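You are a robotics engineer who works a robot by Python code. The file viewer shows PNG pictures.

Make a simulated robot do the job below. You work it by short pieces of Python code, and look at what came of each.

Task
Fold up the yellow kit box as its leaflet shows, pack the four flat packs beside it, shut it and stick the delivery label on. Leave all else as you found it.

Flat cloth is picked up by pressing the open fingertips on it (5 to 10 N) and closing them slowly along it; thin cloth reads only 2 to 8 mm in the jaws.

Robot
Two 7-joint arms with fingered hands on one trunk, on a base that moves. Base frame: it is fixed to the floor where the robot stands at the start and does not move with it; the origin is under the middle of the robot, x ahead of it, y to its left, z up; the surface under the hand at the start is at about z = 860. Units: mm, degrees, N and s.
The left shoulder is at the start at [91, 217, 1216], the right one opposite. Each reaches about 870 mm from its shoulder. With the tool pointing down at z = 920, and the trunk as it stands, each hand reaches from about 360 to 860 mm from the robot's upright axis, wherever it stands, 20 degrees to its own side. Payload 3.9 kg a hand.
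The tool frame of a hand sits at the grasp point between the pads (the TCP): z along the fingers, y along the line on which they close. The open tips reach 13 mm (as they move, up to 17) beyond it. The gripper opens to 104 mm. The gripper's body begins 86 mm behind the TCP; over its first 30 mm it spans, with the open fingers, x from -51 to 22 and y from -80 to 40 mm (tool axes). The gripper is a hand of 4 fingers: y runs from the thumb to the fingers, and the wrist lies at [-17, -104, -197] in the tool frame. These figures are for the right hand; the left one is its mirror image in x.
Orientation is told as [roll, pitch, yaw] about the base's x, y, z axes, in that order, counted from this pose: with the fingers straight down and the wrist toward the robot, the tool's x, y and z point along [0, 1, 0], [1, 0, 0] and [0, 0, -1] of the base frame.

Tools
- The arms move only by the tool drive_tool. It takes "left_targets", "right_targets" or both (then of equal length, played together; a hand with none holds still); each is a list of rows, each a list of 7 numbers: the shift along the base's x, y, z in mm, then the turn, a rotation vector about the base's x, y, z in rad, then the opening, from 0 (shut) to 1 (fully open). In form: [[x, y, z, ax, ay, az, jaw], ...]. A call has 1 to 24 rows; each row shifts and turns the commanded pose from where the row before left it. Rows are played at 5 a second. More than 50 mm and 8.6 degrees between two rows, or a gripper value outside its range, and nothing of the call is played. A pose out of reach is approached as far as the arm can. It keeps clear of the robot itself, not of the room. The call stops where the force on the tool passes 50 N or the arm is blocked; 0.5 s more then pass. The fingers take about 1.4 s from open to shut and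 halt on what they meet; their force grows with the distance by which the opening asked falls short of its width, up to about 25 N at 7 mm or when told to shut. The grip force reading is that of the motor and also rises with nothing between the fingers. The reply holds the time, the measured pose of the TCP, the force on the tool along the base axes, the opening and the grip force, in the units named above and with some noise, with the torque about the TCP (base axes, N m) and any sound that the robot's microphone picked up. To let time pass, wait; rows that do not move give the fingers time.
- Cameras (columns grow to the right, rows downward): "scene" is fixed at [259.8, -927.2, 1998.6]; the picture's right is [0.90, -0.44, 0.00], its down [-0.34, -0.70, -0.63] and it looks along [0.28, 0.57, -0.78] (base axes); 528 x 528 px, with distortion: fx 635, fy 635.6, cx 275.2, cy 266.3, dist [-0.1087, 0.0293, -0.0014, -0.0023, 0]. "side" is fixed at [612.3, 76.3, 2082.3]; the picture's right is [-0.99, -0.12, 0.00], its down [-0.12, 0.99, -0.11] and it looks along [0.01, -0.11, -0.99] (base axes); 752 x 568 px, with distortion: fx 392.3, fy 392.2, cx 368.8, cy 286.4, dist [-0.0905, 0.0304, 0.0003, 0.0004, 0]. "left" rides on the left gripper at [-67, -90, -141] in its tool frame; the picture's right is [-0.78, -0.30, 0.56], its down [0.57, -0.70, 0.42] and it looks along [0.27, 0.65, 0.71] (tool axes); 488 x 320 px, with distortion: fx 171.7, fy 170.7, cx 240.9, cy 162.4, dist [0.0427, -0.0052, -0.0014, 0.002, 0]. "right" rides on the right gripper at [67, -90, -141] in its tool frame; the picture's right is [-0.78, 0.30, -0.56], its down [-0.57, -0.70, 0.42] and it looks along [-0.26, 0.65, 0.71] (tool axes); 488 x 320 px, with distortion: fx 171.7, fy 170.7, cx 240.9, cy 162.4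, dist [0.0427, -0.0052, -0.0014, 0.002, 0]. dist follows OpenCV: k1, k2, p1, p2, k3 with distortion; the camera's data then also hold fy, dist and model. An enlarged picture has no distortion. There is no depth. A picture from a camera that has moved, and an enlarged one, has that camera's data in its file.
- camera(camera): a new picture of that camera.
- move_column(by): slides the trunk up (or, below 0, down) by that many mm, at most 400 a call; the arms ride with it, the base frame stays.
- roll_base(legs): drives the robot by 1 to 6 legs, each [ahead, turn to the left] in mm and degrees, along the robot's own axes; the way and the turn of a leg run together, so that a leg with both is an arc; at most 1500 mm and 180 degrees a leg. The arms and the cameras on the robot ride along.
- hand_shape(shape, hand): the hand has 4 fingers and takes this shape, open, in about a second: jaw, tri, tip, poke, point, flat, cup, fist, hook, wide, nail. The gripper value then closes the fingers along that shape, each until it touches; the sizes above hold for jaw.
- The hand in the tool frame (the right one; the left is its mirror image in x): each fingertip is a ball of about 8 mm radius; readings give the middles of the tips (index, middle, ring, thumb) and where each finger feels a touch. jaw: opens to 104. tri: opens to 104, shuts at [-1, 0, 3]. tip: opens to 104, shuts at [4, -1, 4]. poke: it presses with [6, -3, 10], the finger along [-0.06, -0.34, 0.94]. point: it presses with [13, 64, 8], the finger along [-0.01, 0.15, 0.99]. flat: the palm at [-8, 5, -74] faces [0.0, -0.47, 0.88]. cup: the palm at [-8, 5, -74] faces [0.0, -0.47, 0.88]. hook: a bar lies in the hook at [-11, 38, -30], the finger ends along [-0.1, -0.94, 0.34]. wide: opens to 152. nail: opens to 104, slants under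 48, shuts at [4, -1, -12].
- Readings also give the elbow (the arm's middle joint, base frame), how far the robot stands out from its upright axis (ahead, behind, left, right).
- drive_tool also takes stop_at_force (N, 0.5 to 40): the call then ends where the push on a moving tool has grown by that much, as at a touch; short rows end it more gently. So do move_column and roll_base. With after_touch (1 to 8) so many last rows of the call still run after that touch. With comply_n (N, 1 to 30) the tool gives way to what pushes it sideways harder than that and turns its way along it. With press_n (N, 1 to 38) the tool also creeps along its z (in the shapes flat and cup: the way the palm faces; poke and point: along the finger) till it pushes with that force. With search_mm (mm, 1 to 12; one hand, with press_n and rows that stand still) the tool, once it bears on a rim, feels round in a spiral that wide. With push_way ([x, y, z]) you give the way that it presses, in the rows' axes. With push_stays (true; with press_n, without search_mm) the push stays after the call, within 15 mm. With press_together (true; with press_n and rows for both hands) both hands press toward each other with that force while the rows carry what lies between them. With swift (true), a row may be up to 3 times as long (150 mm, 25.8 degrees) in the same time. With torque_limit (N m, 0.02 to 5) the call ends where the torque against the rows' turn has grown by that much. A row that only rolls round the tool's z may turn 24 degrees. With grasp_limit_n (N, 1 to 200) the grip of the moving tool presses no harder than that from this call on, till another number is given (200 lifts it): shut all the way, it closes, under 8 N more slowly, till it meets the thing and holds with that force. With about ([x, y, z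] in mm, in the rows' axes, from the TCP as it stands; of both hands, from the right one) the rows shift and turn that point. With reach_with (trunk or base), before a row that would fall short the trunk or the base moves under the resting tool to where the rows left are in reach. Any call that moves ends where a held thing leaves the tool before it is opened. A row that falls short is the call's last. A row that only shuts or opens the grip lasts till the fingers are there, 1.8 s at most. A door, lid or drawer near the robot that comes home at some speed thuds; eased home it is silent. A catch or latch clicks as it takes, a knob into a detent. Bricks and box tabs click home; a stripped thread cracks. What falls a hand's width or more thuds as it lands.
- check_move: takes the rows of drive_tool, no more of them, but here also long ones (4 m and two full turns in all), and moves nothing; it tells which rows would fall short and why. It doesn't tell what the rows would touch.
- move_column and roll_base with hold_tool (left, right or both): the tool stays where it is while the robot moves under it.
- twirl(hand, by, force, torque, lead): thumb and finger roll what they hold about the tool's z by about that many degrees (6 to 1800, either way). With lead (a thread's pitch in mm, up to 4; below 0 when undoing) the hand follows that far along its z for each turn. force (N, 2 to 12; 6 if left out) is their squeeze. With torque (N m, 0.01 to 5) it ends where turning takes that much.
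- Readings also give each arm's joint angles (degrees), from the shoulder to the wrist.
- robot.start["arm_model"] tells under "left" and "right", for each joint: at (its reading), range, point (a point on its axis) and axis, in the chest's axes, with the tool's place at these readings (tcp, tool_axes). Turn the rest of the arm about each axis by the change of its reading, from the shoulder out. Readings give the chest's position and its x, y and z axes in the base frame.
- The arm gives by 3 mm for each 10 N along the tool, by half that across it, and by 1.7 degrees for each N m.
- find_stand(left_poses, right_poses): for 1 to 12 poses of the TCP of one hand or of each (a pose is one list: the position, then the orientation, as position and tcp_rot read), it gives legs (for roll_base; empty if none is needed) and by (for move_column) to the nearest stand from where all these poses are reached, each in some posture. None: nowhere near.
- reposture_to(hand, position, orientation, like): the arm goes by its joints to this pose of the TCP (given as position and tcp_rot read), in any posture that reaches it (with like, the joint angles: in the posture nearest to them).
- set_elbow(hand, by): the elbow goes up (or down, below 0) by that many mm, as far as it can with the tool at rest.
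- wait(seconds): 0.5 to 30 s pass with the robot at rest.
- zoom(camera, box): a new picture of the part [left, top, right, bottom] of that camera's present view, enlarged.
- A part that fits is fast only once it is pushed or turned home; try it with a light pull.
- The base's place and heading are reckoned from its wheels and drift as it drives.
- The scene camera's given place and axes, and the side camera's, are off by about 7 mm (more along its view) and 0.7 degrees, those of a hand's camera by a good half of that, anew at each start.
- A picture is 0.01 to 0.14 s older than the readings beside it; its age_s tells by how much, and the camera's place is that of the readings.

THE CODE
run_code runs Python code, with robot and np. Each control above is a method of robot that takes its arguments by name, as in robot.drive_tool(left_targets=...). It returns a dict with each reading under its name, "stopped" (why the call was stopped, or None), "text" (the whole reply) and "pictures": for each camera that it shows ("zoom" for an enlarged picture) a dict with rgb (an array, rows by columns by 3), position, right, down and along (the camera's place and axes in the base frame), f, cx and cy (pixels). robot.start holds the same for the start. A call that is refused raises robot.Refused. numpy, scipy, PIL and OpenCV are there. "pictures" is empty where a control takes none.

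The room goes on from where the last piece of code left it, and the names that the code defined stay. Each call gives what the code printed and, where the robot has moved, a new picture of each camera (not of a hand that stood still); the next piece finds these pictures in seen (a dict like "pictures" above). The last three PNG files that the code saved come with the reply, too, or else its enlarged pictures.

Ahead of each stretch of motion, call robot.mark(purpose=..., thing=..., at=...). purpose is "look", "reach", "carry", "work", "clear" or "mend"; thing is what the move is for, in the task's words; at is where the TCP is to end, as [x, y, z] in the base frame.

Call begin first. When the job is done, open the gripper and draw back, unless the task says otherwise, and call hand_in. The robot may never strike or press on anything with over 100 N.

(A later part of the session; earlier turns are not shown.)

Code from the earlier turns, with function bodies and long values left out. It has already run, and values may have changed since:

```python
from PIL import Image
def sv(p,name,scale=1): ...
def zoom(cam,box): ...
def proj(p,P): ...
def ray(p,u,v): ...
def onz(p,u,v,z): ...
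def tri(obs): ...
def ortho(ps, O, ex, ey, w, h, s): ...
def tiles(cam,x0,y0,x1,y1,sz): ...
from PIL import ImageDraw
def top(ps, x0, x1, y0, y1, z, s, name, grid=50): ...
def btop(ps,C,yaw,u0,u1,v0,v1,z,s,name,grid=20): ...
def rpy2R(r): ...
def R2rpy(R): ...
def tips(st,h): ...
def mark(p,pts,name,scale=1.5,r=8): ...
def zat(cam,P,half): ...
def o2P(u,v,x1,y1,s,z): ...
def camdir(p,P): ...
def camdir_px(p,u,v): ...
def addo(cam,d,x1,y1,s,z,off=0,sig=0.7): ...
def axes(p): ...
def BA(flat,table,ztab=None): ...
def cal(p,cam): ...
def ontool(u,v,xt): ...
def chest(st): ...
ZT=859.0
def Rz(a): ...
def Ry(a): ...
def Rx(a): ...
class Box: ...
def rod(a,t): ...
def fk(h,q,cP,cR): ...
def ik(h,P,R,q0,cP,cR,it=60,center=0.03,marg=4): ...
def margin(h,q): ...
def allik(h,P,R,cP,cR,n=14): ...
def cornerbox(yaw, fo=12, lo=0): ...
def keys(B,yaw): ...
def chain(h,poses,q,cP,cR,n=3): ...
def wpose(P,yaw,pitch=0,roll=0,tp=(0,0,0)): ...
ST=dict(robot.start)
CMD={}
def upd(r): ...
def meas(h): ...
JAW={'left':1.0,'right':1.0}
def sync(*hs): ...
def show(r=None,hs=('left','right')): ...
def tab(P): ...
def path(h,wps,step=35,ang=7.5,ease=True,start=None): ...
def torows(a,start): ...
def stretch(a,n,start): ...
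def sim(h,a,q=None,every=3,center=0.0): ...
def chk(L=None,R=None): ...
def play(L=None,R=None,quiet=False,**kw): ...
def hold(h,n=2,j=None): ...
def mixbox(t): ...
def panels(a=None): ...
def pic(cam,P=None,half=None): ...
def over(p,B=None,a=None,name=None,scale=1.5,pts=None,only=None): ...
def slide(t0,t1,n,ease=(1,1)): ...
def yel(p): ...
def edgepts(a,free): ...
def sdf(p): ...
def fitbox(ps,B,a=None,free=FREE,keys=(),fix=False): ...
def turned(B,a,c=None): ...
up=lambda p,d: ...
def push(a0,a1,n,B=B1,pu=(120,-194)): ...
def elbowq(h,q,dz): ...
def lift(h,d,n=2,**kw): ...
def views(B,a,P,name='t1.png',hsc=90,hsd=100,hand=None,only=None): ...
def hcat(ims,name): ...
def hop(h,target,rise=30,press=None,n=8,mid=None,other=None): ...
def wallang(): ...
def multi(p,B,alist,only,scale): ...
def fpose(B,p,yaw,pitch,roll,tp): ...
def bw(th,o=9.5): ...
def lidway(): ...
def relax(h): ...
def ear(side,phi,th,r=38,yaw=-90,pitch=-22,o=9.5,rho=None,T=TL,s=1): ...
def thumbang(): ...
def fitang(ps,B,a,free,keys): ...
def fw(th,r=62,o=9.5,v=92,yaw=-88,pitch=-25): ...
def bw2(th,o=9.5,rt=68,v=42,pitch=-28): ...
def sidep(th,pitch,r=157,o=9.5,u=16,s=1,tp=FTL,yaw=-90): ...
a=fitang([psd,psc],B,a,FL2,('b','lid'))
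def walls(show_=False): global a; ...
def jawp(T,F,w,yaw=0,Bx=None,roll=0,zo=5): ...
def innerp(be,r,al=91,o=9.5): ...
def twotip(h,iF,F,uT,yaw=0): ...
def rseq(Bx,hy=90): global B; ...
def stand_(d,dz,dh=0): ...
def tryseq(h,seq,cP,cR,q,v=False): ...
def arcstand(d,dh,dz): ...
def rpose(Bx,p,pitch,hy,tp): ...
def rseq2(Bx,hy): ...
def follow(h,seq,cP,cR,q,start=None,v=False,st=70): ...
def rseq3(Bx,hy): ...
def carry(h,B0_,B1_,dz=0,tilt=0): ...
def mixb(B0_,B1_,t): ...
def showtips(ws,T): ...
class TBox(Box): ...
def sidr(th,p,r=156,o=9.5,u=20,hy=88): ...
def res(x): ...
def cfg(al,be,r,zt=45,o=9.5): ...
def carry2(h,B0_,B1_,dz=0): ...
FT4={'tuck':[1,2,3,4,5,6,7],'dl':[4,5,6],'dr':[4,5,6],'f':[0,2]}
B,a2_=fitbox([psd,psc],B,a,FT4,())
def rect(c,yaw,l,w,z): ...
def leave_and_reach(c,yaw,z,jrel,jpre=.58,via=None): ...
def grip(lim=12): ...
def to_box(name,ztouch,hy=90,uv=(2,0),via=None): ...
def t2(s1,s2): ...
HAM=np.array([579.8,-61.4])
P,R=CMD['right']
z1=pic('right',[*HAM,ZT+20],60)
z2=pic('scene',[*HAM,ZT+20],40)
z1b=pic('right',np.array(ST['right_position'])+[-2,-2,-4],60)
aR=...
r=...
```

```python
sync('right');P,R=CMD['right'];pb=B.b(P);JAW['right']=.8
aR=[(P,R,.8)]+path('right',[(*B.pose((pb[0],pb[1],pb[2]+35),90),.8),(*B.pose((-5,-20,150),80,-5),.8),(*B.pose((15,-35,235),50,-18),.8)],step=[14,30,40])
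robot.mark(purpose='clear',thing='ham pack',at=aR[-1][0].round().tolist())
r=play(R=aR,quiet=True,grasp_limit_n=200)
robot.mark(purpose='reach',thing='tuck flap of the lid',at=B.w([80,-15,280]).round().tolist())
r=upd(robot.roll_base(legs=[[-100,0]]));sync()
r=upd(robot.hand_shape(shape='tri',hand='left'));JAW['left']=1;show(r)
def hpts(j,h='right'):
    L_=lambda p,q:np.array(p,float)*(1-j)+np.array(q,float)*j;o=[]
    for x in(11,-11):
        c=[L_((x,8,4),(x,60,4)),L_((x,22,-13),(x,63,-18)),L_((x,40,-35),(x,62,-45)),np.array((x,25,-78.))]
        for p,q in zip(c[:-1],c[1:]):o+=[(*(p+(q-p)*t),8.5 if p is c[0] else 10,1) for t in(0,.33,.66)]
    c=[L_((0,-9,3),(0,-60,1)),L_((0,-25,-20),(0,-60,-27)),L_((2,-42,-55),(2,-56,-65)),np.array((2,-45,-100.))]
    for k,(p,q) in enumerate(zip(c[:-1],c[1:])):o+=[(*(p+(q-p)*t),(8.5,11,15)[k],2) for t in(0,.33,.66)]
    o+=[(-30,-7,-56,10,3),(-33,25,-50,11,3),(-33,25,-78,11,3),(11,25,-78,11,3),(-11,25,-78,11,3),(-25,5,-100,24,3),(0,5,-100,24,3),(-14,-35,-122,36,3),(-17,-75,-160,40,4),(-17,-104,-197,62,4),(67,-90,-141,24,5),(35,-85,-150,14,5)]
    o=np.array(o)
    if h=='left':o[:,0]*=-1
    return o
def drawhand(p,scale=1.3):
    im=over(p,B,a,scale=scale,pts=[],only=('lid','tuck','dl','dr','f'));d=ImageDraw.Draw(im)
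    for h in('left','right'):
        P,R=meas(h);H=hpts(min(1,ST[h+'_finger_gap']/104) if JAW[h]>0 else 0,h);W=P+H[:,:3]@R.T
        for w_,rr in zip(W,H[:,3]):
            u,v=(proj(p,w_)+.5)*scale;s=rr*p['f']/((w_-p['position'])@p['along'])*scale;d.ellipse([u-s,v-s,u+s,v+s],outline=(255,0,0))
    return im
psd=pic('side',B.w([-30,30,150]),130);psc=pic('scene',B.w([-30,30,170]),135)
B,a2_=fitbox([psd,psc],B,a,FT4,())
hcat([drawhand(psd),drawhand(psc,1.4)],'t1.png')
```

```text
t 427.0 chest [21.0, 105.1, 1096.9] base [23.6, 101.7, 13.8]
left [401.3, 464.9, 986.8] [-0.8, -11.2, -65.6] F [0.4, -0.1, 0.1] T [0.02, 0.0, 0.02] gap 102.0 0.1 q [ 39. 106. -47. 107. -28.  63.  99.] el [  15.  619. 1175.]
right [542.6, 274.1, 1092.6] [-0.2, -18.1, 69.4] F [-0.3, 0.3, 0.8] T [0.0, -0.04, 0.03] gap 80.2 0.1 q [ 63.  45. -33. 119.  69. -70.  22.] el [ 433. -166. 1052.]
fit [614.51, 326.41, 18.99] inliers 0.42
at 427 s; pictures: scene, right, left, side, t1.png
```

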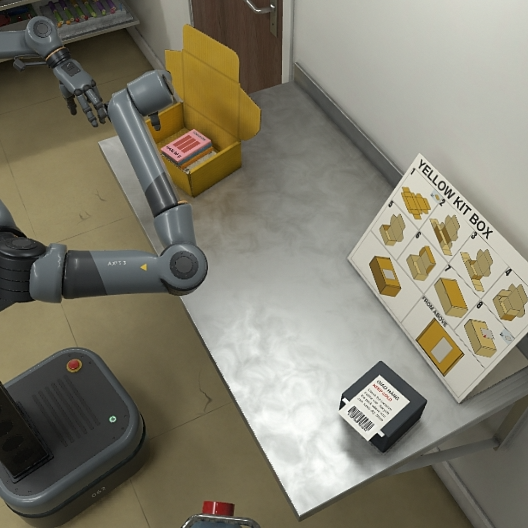

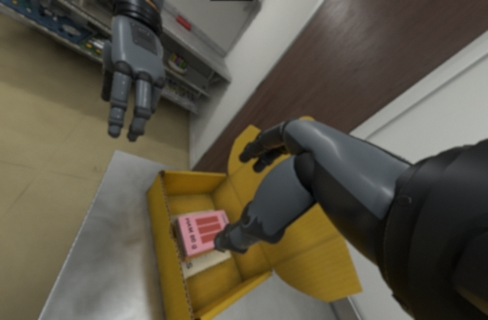

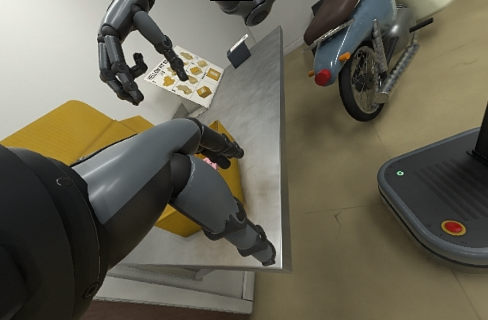

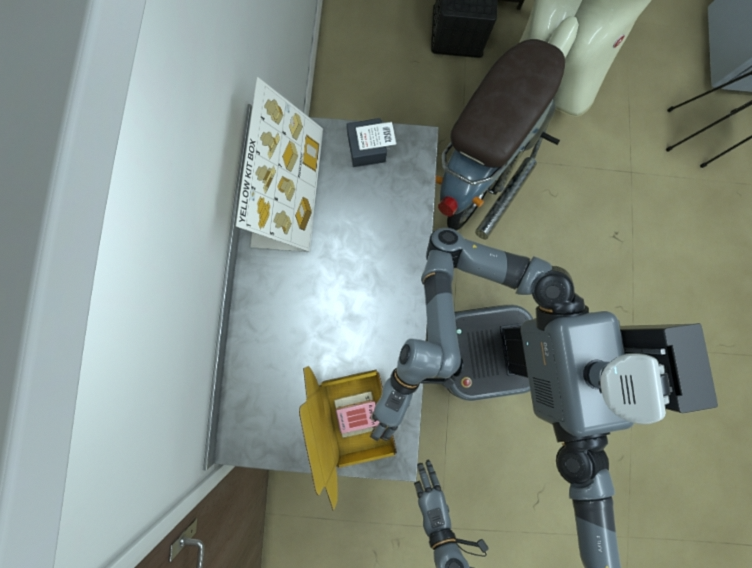

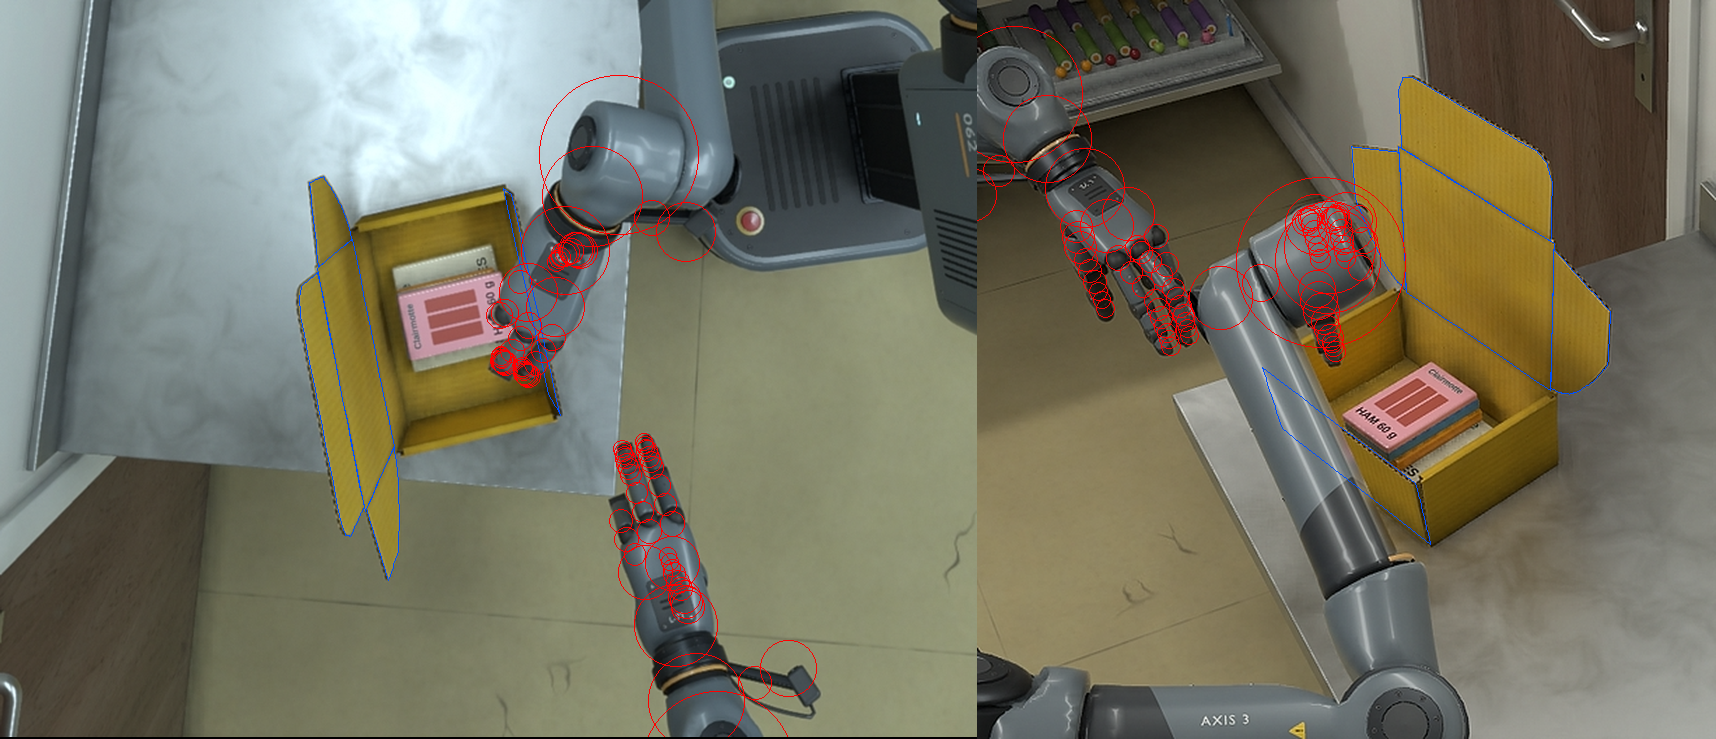

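```python
C=B.w([40,0,150])
psc=pic('scene',C,130);psd=pic('side',C,130)
hcat([drawhand(psc,1.3),drawhand(psd,1.2)],'t1.png')
pl=pic('left');pr=pic('right')
hcat([over(pl,B,a,scale=1.8),over(pr,B,a,scale=1.8)],'t2.png')
hcat([Image.fromarray(pic('scene')['rgb']).resize((792,792)),Image.fromarray(pic('side')['rgb']).resize((1000,755))],'t3.png')
show()
print(FT4)
for h in('left','right'):print(h,B.b(tips(ST,h)).round(1))
```

```text
t 427.0 chest [21.0, 105.1, 1096.9] base [23.6, 101.7, 13.8]
left [401.3, 464.9, 986.8] [-0.8, -11.2, -65.6] F [0.4, -0.1, 0.1] T [0.02, 0.0, 0.02] gap 102.0 0.1 q [ 39. 106. -47. 107. -28.  63.  99.] el [  15.  619. 1175.]
right [542.6, 274.1, 1092.6] [-0.2, -18.1, 69.4] F [-0.3, 0.3, 0.8] T [0.0, -0.04, 0.03] gap 80.2 0.1 q [ 63.  45. -33. 119.  69. -70.  22.] el [ 433. -166. 1052.]
{'tuck': [1, 2, 3, 4, 5, 6, 7], 'dl': [4, 5, 6], 'dr': [4, 5, 6], 'f': [0, 2]}
left [[-162.4  143.4  135.9]
 [-140.4  143.8  135.1]
 [-127.5  220.9  176.5]
 [-162.3  256.9  114.5]]
right [[ -63.    17.9  244.7]
 [ -44.8    5.1  245.1]
 [ -76.5  -63.   282.8]
 [-114.7  -62.5  216.1]]
at 427 s; pictures: t1.png, t2.png, t3.png
```

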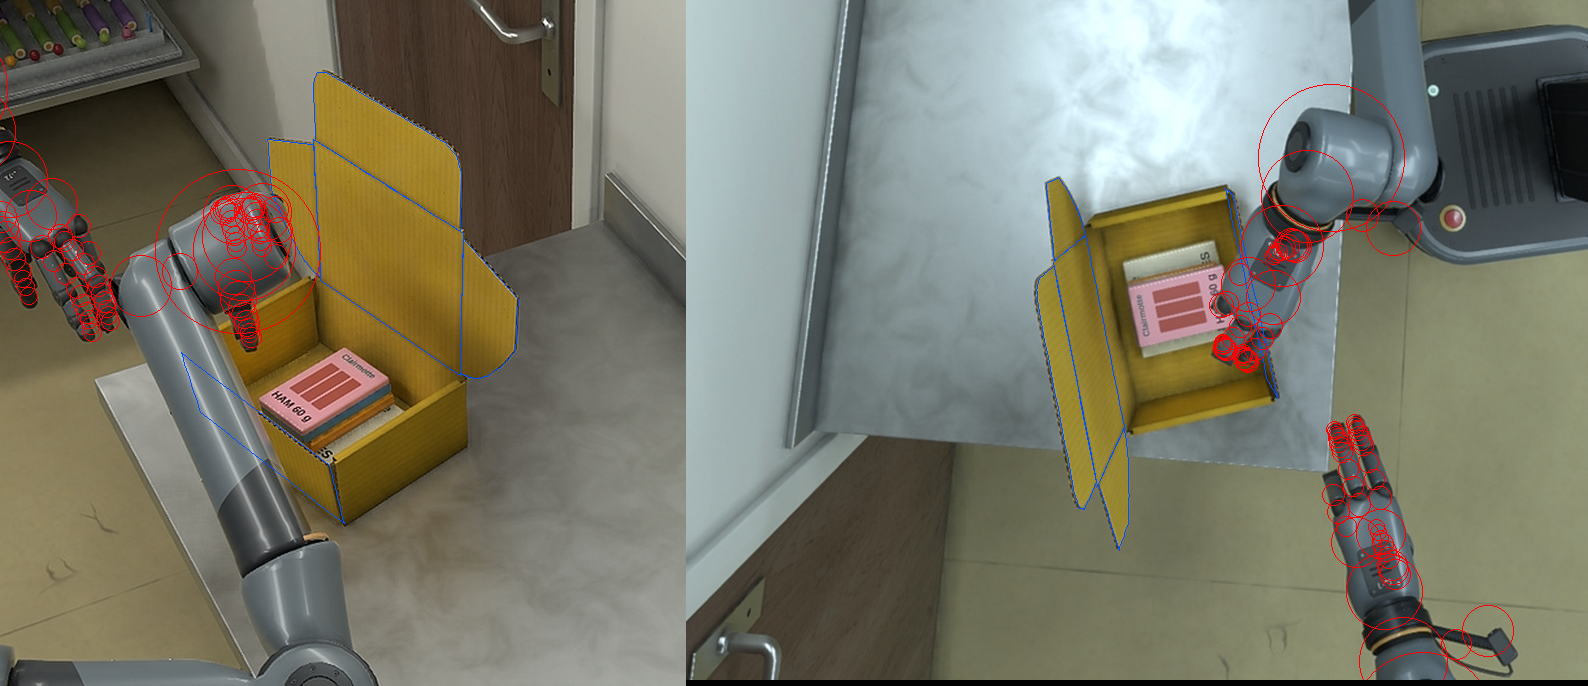

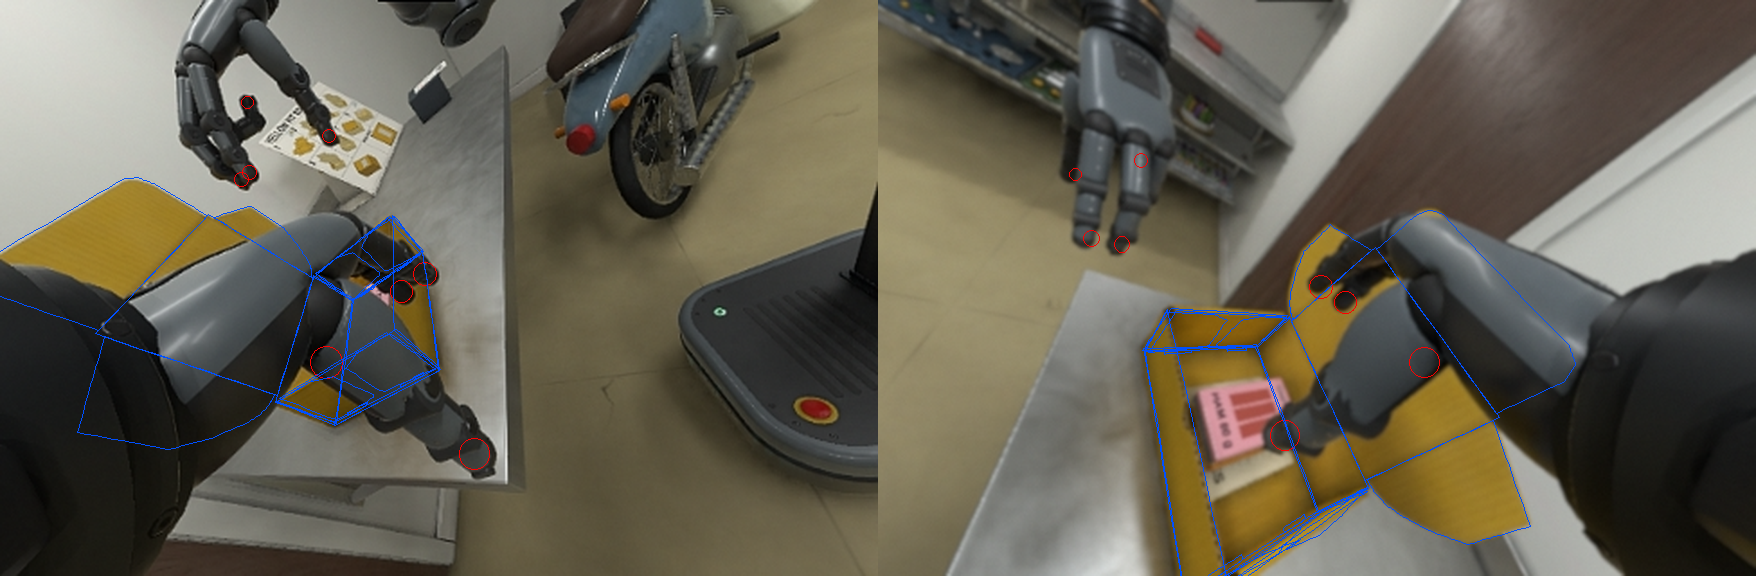

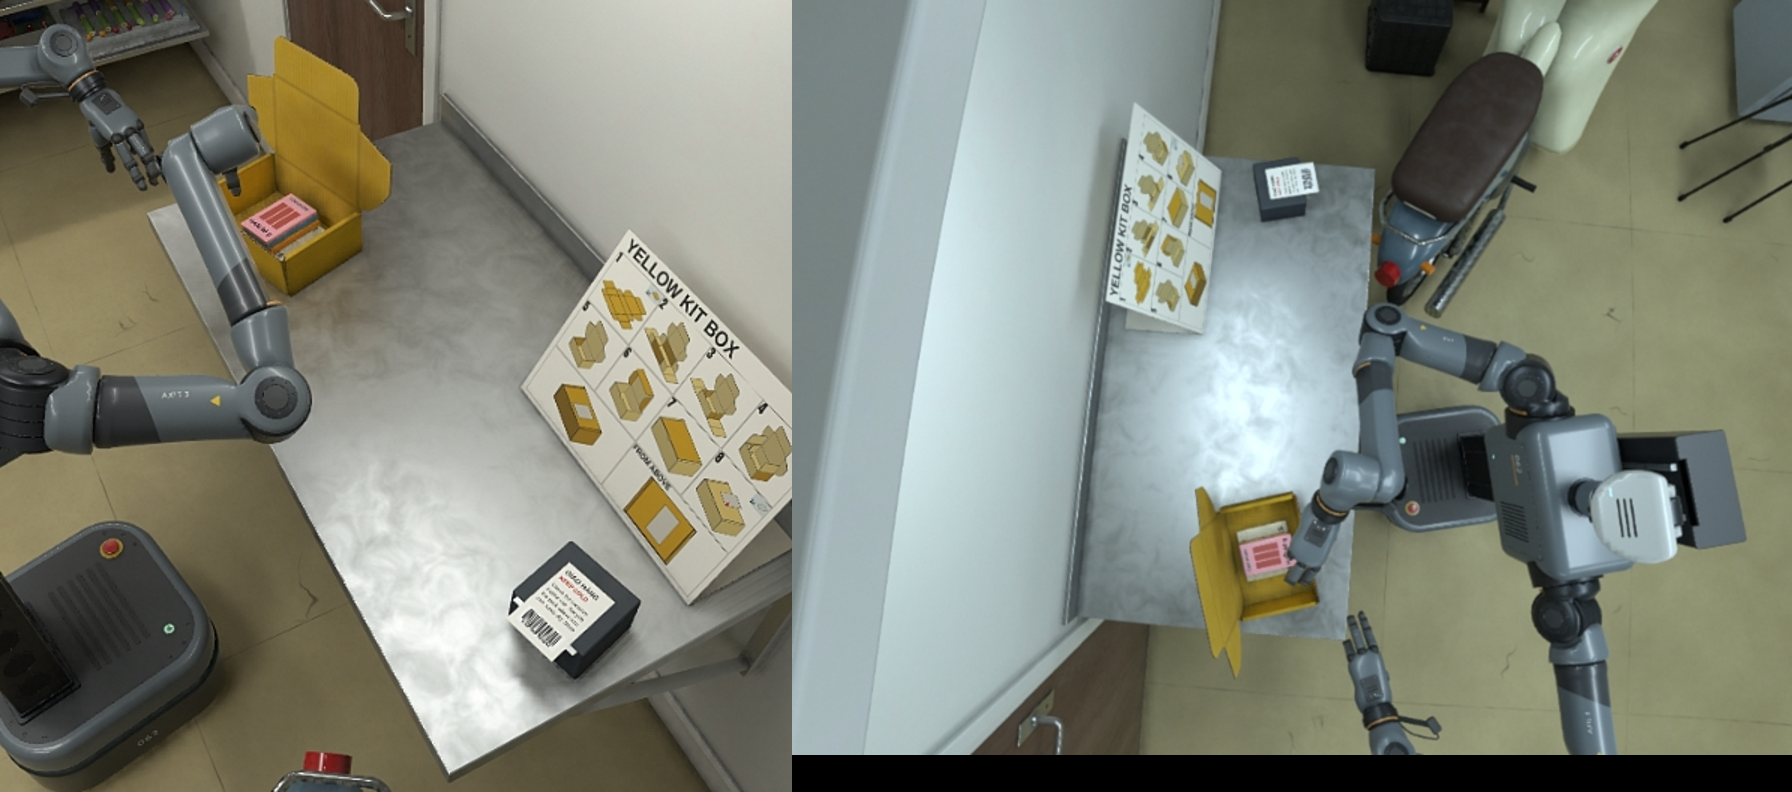

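```python
ims=[]
for h in('left','right'):
    T_=tips(ST,h)
    for cam,hf in(('scene',45),('side',48)):
        p=pic(cam,T_.mean(0),hf); im=mark(p,T_,None,1.0); ims.append(im.resize((int(im.width*440/im.height),440)))
hcat(ims[:2],'t1.png');hcat(ims[2:],'t2.png')
p=robot.zoom(camera='scene',box=[350,190,528,400])['pictures']['zoom']
Image.fromarray(p['rgb']).resize((int(p['rgb'].shape[1]*1.8),int(p['rgb'].shape[0]*1.8)),Image.LANCZOS).save('t3.png')
```

```text
at 427 s; pictures: t1.png, t2.png, t3.png
```

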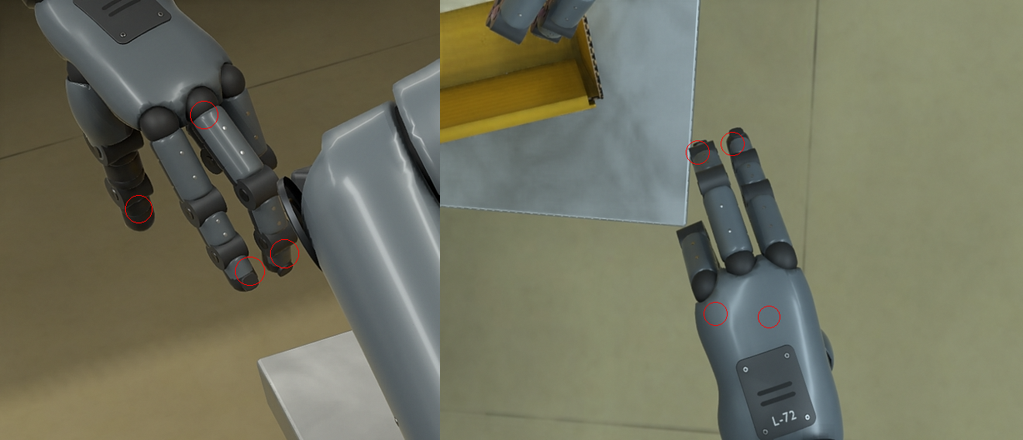

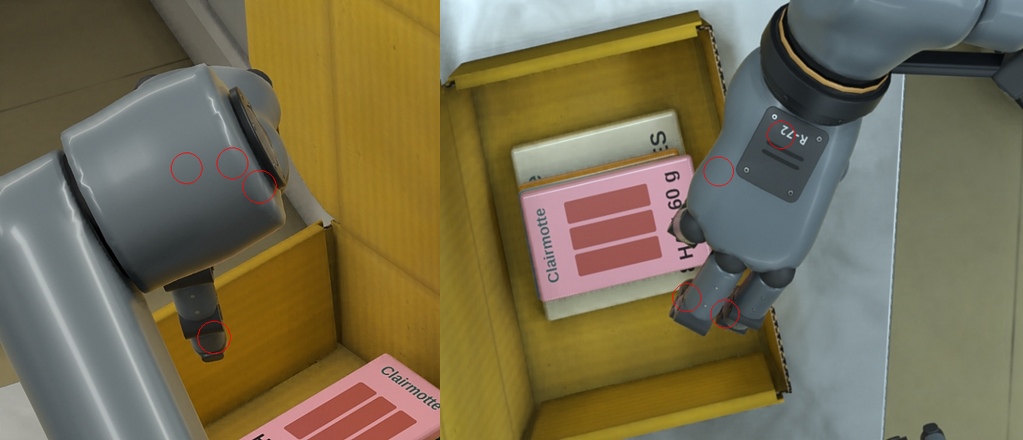

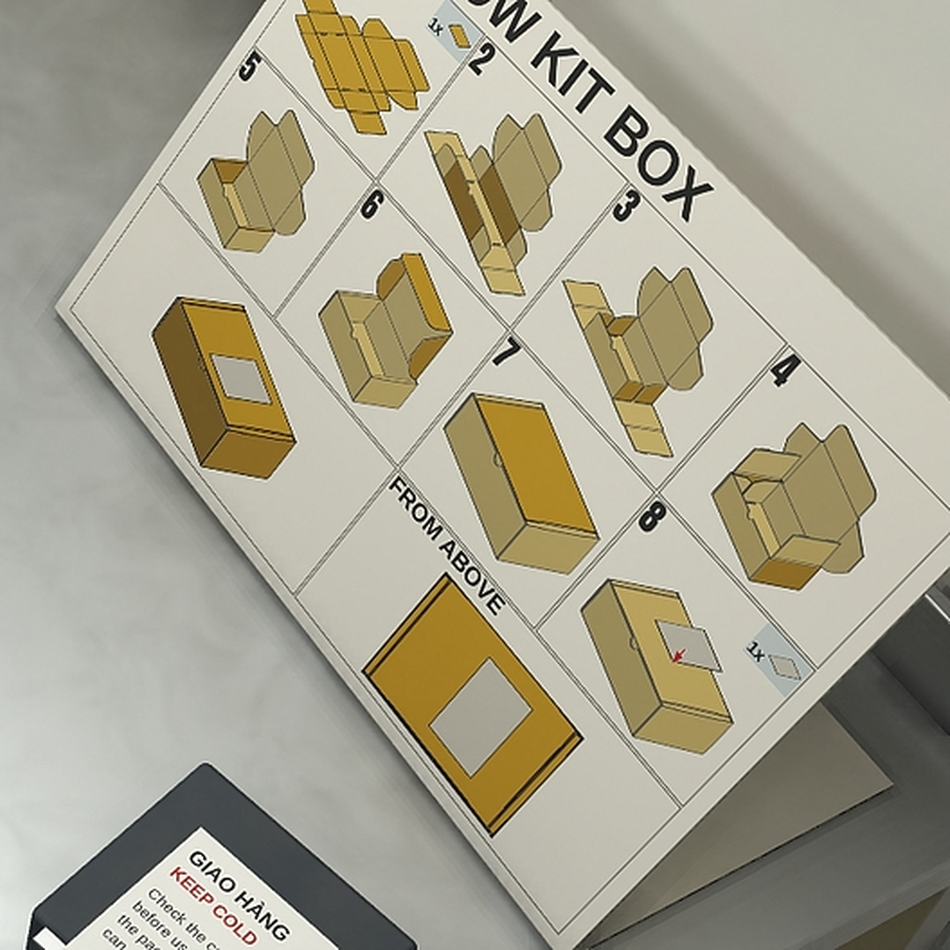

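```python
def pdist(Q,poly):
    n=np.cross(poly[1]-poly[0],poly[2]-poly[0]);n=n/np.linalg.norm(n);d=(Q-poly[0])@n;Pp=Q-d[:,None]*n
    sg=[];de=[]
    for i in range(len(poly)):
        p,q=poly[i],poly[(i+1)%len(poly)];e=q-p;sg.append(np.cross(e,Pp-p)@n);t=np.clip((Q-p)@e/(e@e),0,1);de.append(np.linalg.norm(Q-p-t[:,None]*e,axis=1))
    sg=np.array(sg);ins=(sg>=0).all(0)|(sg<=0).all(0);return np.where(ins,np.abs(d),np.min(de,0))
def hb(h,row,Bx=None):
    H=hpts(row[2],h);return (Bx or B).b(row[0]+H[:,:3]@row[1].T),H[:,3],H[:,4].astype(int)
PN='?FTPWC'
def clear(h,row,aa,names=('lid','tuck','dl','dr','f','ol','or','il','ir'),lim=15):
    Q,r,k=hb(h,row);pn=panels(aa);o=[]
    for n in names:
        d=pdist(Q,pn[n])-r;i=d.argmin()
        if d[i]<lim:o.append('%s:%s%d %.0f'%(n,PN[k[i]],i,d[i]))
    return o
def hh(l,r_):
    A,ra,ka=hb('left',l);Bq,rb,kb=hb('right',r_);D=np.linalg.norm(A[:,None]-Bq[None],axis=2)-ra[:,None]-rb[None];i,j=np.unravel_index(D.argmin(),D.shape);return '%s-%s %.0f'%(PN[ka[i]],PN[kb[j]],D[i,j])
def MID(h,j): return ((11 if h=='left' else -11),8+52*j,4)
def IDX(h,j): return ((-11 if h=='left' else 11),8+52*j,4)
def THB(j): return (0,-9-51*j,3-2*j)
def rp(u,z,v=-15,yaw=15,pitch=-35,j=.75): return (*B.pose((u,v,z),yaw,pitch,0,MID('right',j)),j)
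def lp(u,v,z,yaw=-50,pitch=-60,j=.1): return (*B.pose((u,v,z),yaw,pitch,0,MID('left',j)),j)
CR=np.array([98.9,243.])
def arcp(th,r=62,off=10):
    t=np.radians(th-4);d=np.array([-np.sin(t),np.cos(t)]);n=np.array([np.cos(t),np.sin(t)]);return CR+r*d+off*n
for th in(0,20,40,60,80,100,116):
    aa={**a,'tuck':th};R_=rp(*arcp(th));L_=lp(86,35,199)
    print(th,arcp(th).round(),clear('right',R_,aa),clear('left',L_,aa),hh(L_,R_))
Rr=path('right',[rp(20,330,v=-10,yaw=30,pitch=-28,j=.78),rp(95,350),rp(122,335),rp(122,303)],step=[45,45,30,20])
Ll=path('left',[lp(-70,120,175,-70,-35,.6),lp(30,60,200),lp(78,37,199)],step=[40,40,20])
n=max(len(Rr),len(Ll));print(len(Rr),len(Ll))
for r_ in Rr: print('R',B.b(r_[0]).round(),clear('right',r_,a,lim=25))
for r_ in Ll: print('L',B.b(r_[0]).round(),clear('left',r_,a,lim=25))
q=sim('right',Rr);q=sim('right',[rp(*arcp(t)) for t in(0,30,60,90,116)],q,1);q=sim('left',Ll)
```

```text
0 [113. 304.] ['tuck:F1 -8'] ['lid:F9 1', 'tuck:P28 13'] F-T 47
20 [ 91. 305.] ['tuck:F2 -6'] ['lid:F9 1', 'tuck:P28 12'] F-F 56
40 [ 71. 299.] ['tuck:F0 -4'] ['lid:F9 1', 'tuck:F15 10'] F-F 45
60 [ 53. 286.] ['tuck:F0 -2'] ['lid:F9 1', 'tuck:F15 3'] F-F 34
80 [ 41. 268.] ['tuck:F0 1'] ['lid:F9 1', 'tuck:P29 -10'] F-F 25
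100 [ 36. 246.] ['tuck:F9 3'] ['lid:F9 1', 'tuck:P33 -8'] F-F 21
116 [ 38. 229.] ['tuck:F9 3'] ['lid:F9 1', 'tuck:F4 -9'] F-F 19
9 12
R [-77. -26. 251.] []
R [-60. -25. 281.] []
R [-38. -24. 303.] []
R [-12. -22. 315.] []
R [ 24. -17. 324.] []
R [ 58. -15. 326.] ['tuck:F9 21']
R [ 80. -15. 310.] ['tuck:F0 8']
R [ 80. -15. 291.] ['tuck:F1 0']
R [ 80. -15. 279.] ['tuck:F3 -5']
L [-150.  193.  130.] []
L [-134.  182.  138.] []
L [-117.  168.  145.] []
L [-99. 154. 153.] []
L [-78. 137. 162.] []
L [-53. 115. 172.] []
L [-27.  92. 182.] []
L [ -2.  72. 189.] []
L [ 20.  58. 191.] []
L [ 38.  49. 190.] []
L [ 55.  41. 190.] ['lid:F9 17']
L [ 63.  38. 190.] ['lid:F9 9', 'tuck:P28 20']
  r 0 [ 550.  276. 1110.] [ 65.  44. -33. 118.  66. -71.  26.] e 0 el [ 435. -162. 1057.] wr [ 497.  120. 1260.]
  r 3 [ 611.  302. 1174.] [ 74.  40. -39. 110.  45. -71.  44.] e 0 el [ 447. -123. 1086.] wr [ 493.  156. 1294.]
  r 6 [ 695.  338. 1169.] [ 78.  31. -47.  91.  28. -65.  52.] e 0 el [ 450.  -74. 1091.] wr [ 540.  213. 1270.]
  r 8 [ 695.  338. 1138.] [ 75.  31. -48.  93.  25. -63.  54.] e 0 el [ 448.  -80. 1073.] wr [ 540.  213. 1239.]
  r 0 [ 686.  335. 1139.] [ 74.  32. -48.  95.  25. -65.  54.] e 0 el [ 448.  -84. 1072.] wr [ 532.  211. 1241.]
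  r 1 [ 656.  325. 1138.] [ 72.  34. -47. 103.  24. -69.  57.] e 0 el [ 447.  -98. 1065.] wr [ 501.  200. 1240.]
  r 2 [ 630.  316. 1121.] [ 69.  36. -48. 110.  21. -72.  59.] e 0 el [ 443. -111. 1050.] wr [ 475.  191. 1222.]
  r 3 [ 615.  311. 1093.] [ 65.  36. -50. 114.  17. -72.  61.] e 0 el [ 437. -122. 1032.] wr [ 460.  186. 1194.]
  r 4 [ 615.  311. 1064.] [ 62.  36. -52. 114.  14. -70.  63.] e 0 el [ 432. -128. 1017.] wr [ 460.  186. 1165.]
  l 0 [410. 460. 989.] [ 38. 106. -47. 107. -24.  61.  97.] e 0 el [  15.  619. 1176.] wr [ 359.  603. 1153.]
  l 3 [ 471.  440. 1012.] [ 33. 102. -46. 110.  -4.  44.  86.] e 0 el [  21.  624. 1158.] wr [ 365.  604. 1120.]
  l 6 [ 559.  404. 1041.] [ 29.  85. -38. 112.   9.  20.  72.] e 0 el [  60.  630. 1081.] wr [ 400.  554. 1087.]
  l 9 [ 635.  385. 1049.] [ 32.  62. -35. 105.   8.   8.  62.] e 0 el [122. 600. 994.] wr [ 453.  514. 1057.]
  l 11 [ 662.  383. 1049.] [ 38.  60. -39.  99.   8.   9.  61.] e 0 el [147. 593. 997.] wr [ 480.  512. 1056.]
at 427 s; pictures: none, as the robot has not moved
```

```python
Rr=path('right',[rp(25,338,v=-10,yaw=30,pitch=-27,j=.78),rp(95,354,pitch=-32),rp(128,342,pitch=-32),rp(127,303,pitch=-32)],step=[45,40,22,18])
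Ll=path('left',[lp(-70,120,175,-70,-35,.6),lp(30,60,200),lp(72,39,199),lp(85,35,199)],step=[45,45,25,10])
n=max(len(Rr),len(Ll));Rr=stretch(Rr,n,(*CMD['right'],JAW['right']));Ll=stretch(Ll,n,(*CMD['left'],JAW['left']))
for l_,r_ in zip(Ll,Rr): print(clear('right',r_,a,lim=25),clear('left',l_,a,lim=25),hh(l_,r_))
ok=all(not clear('right',r_,a,lim=1.5) for r_ in Rr)
print(ok,n)
if ok:
    robot.mark(purpose='reach',thing='tuck flap of the lid',at=Rr[-1][0].round().tolist())
    play(Ll,Rr)
    for h in('left','right'):print(h,B.b(tips(ST,h)).round(1))
    C=B.w([90,0,240]);hcat([drawhand(pic('scene',C,80),1.2),drawhand(pic('side',C,100),1.1)],'t1.png')
    hcat([over(pic('left'),B,a,scale=1.8),over(pic('right'),B,a,scale=1.8)],'t2.png')
```

```text
[] [] F-F 151
[] [] F-F 158
[] [] F-F 167
[] [] F-F 172
[] [] F-T 164
[] [] F-T 146
[] [] F-T 125
['tuck:F9 24'] [] F-T 107
['tuck:F0 21'] [] F-T 93
['tuck:F0 15'] [] F-T 72
['tuck:F0 9'] ['lid:F9 16'] F-T 56
['tuck:F2 5'] ['lid:F9 5', 'tuck:P28 17'] F-T 47
['tuck:F3 0'] ['lid:F9 2', 'tuck:P28 13', 'dl:P28 24'] F-T 45
False 13
at 427 s; pictures: none, as the robot has not moved
```

```python
Rr=path('right',[rp(25,338,v=-10,yaw=30,pitch=-27,j=.78),rp(95,354,pitch=-30),rp(129,342,pitch=-30),rp(129,304,pitch=-30)],step=[45,40,22,18])
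Ll=path('left',[lp(-70,120,175,-70,-35,.6),lp(30,60,200),lp(72,39,199),lp(85,35,199)],step=[45,45,25,10])
n=max(len(Rr),len(Ll));Rr=stretch(Rr,n,(*CMD['right'],JAW['right']));Ll=stretch(Ll,n,(*CMD['left'],JAW['left']))
ok=all(not clear('right',r_,a,lim=1.5) for r_ in Rr)
print(ok,n)
if ok:
    robot.mark(purpose='reach',thing='tuck flap of the lid',at=Rr[-1][0].round().tolist())
    play(Ll,Rr)
    for h in('left','right'):print(h,B.b(tips(ST,h)).round(1))
    C=B.w([90,0,240]);hcat([drawhand(pic('scene',C,80),1.2),drawhand(pic('side',C,100),1.1)],'t1.png')
    hcat([over(pic('left'),B,a,scale=1.8),over(pic('right'),B,a,scale=1.8)],'t2.png')
```

```text
True 13
  * right_touch [[13.1, 40.5, -17.7], None, None, None]
  * left joints allow a turn about the tool's z of [300.0, -130.0]
  * right joints allow a turn about the tool's z of [90.0, -90.0]
t 430.1 chest [21.5, 105.9, 1086.4] base [23.5, 101.7, 13.8]
left [668.7, 383.7, 1048.1] [-0.1, -60.0, -31.0] F [-0.9, -0.1, 1.1] T [0.02, 0.03, -0.02] gap 9.3 0.0 q [ 40.  60. -40.  97.   7.   9.  64.] el [156. 594. 996.]
right [700.5, 339.5, 1145.3] [-0.2, -30.0, 34.3] F [-0.2, -0.4, 0.0] T [0.02, -0.03, 0.0] gap 76.0 0.1 q [ 81.  31. -48.  88.  34. -66.  50.] el [ 449.  -69. 1090.]
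left [[ 68.9  25.4 196.6]
 [ 83.4  37.8 196.3]
 [ 59.8  95.6 210.2]
 [ 68.1  39.1 180.6]]
right [[123.2   6.3 306.4]
 [129.4 -14.2 306.2]
 [ 62.  -53.3 329.7]
 [ 46.5 -24.8 259.1]]
at 430 s; pictures: scene, right, left, side, t1.png, t2.png
```

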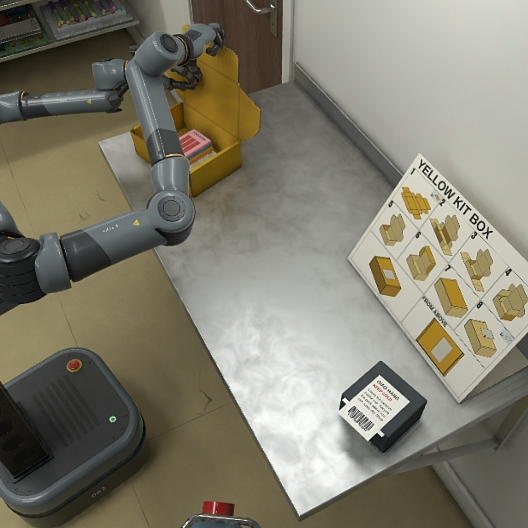

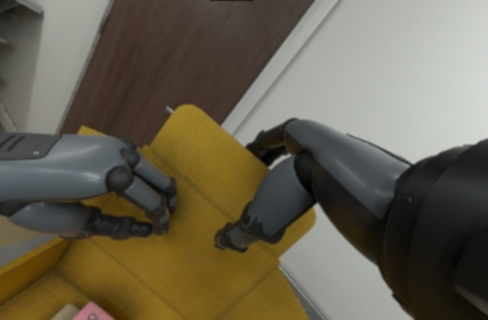

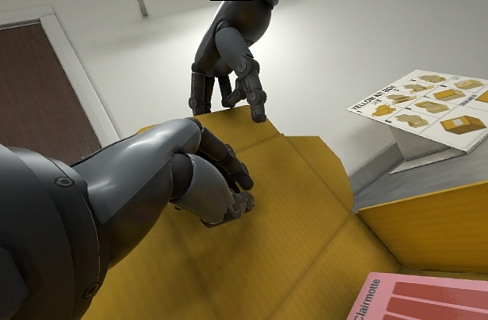

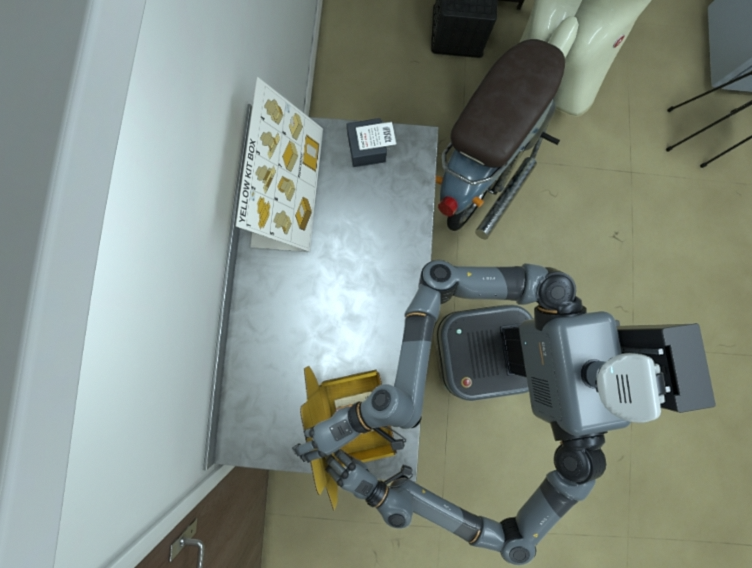

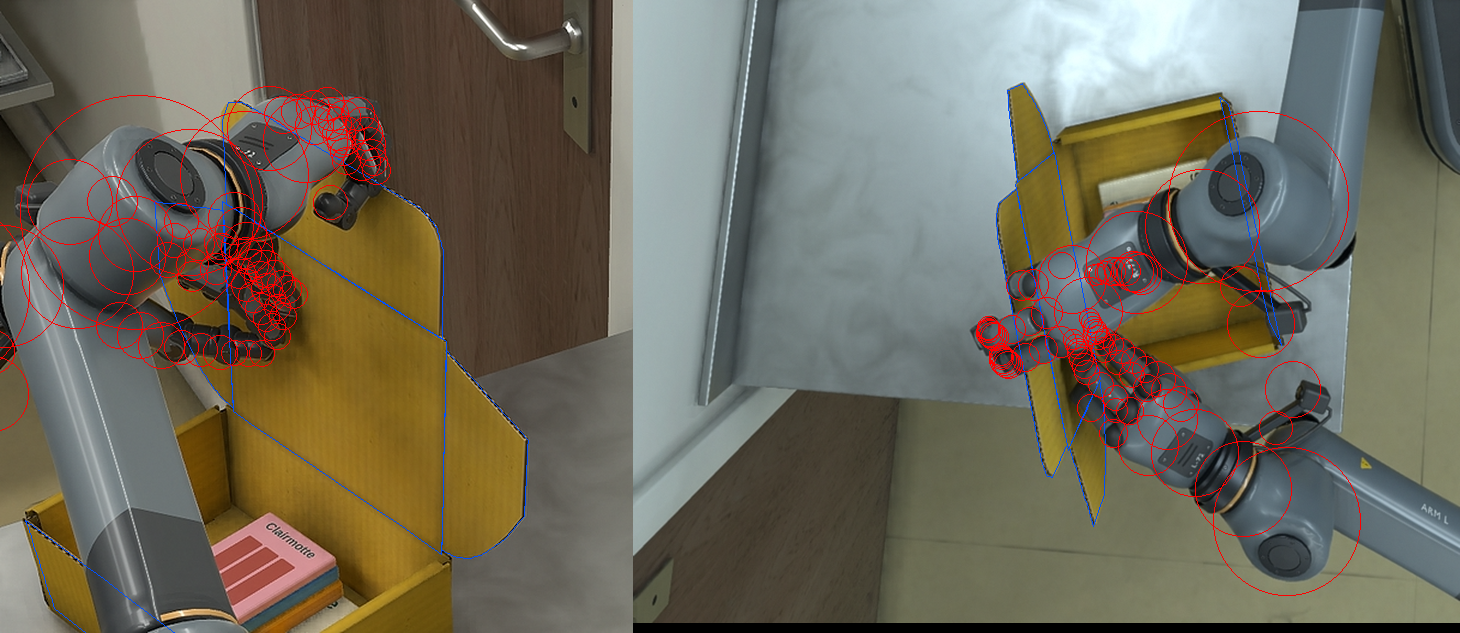

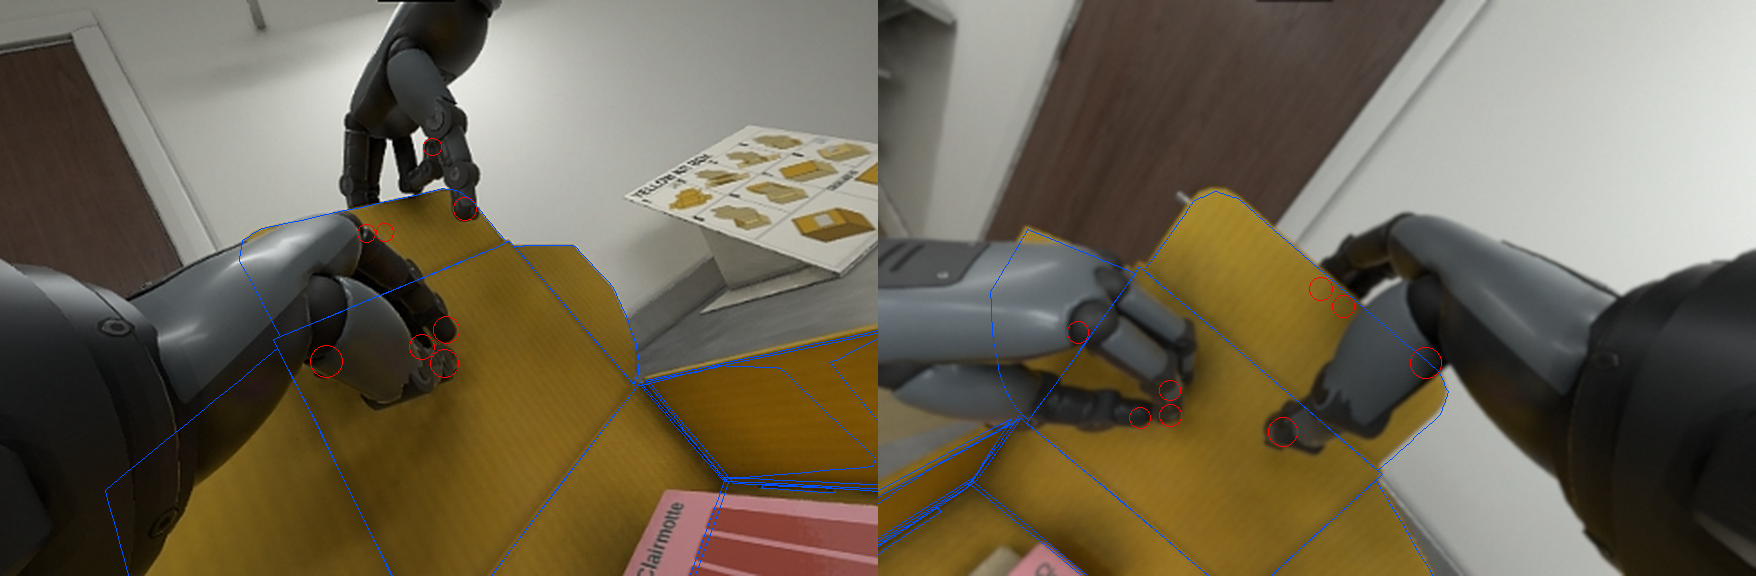

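```python
def rpi(u,z,v=6,yaw=15,pitch=-30,j=.75): return (*B.pose((u,v,z),yaw,pitch,0,IDX('right',j)),j)
def rr(th): return np.interp(th,[20,116],[59,51])
Rr=path('right',[rpi(110,303)]+[rpi(*arcp(t,rr(t),9.5)) for t in(20,32,44,56)],step=12)
Ll=path('left',[lp(87,35,199)],step=10);Ll=Ll+[Ll[-1]]*(len(Rr)-len(Ll))
print(len(Rr),[hh(l_,r_) for l_,r_ in zip(Ll,Rr)])
robot.mark(purpose='work',thing='tuck flap of the lid',at=Rr[-1][0].round().tolist())
play(Ll,Rr)
for h in('left','right'):print(h,B.b(tips(ST,h)).round(1))
a['tuck']=56
C=B.w([60,0,200]);psc=pic('scene',C,110);psd=pic('side',C,110)
hcat([over(psc,B,a,scale=1.2),over(psd,B,a,scale=1.1)],'t1.png')
hcat([over(pic('left'),B,a,scale=1.8),over(pic('right'),B,a,scale=1.8)],'t2.png')
```

```text
7 ['F-T 48', 'F-T 51', 'F-T 57', 'F-F 51', 'F-F 44', 'F-F 36', 'F-F 32']
  dev left [-4.1 -0.1  1. ] 0.4
  dev right [-1.8 -0.7  5.7] 0.8
  * left_touch [None, [17.4, 29.3, -0.3], None, None]
  * right_touch [[12.2, 44.9, 4.1], None, [-34.1, 25.5, -25.7], None]
  * left joints allow a turn about the tool's z of [300.0, -150.0]
  * right joints allow a turn about the tool's z of [70.0, -140.0]
t 432.0 chest [20.0, 105.7, 1086.0] base [23.5, 101.7, 13.8]
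left [667.0, 383.5, 1049.6] [0.3, -60.2, -31.6] F [-3.4, -2.6, -1.0] T [0.02, -0.07, -0.01] gap 9.2 0.0 q [ 40.  60. -40.  97.   7.   9.  64.] el [155. 594. 994.]
right [638.8, 318.1, 1129.6] [-0.4, -30.6, 33.9] F [1.6, 2.3, 6.9] T [0.04, -0.25, -0.17] gap 76.7 0.1 q [ 74.  35. -47. 105.  30. -74.  56.] el [ 447. -102. 1065.]
left [[ 68.6  23.6 199.6]
 [ 83.   36.1 200. ]
 [ 59.4  94.9 212. ]
 [ 65.3  39.9 178.1]]
right [[ 60.6   6.2 293.2]
 [ 63.9 -14.7 291. ]
 [ -4.1 -53.2 313.7]
 [-18.6 -24.6 243. ]]
at 432 s; pictures: scene, right, side, t1.png, t2.png
```

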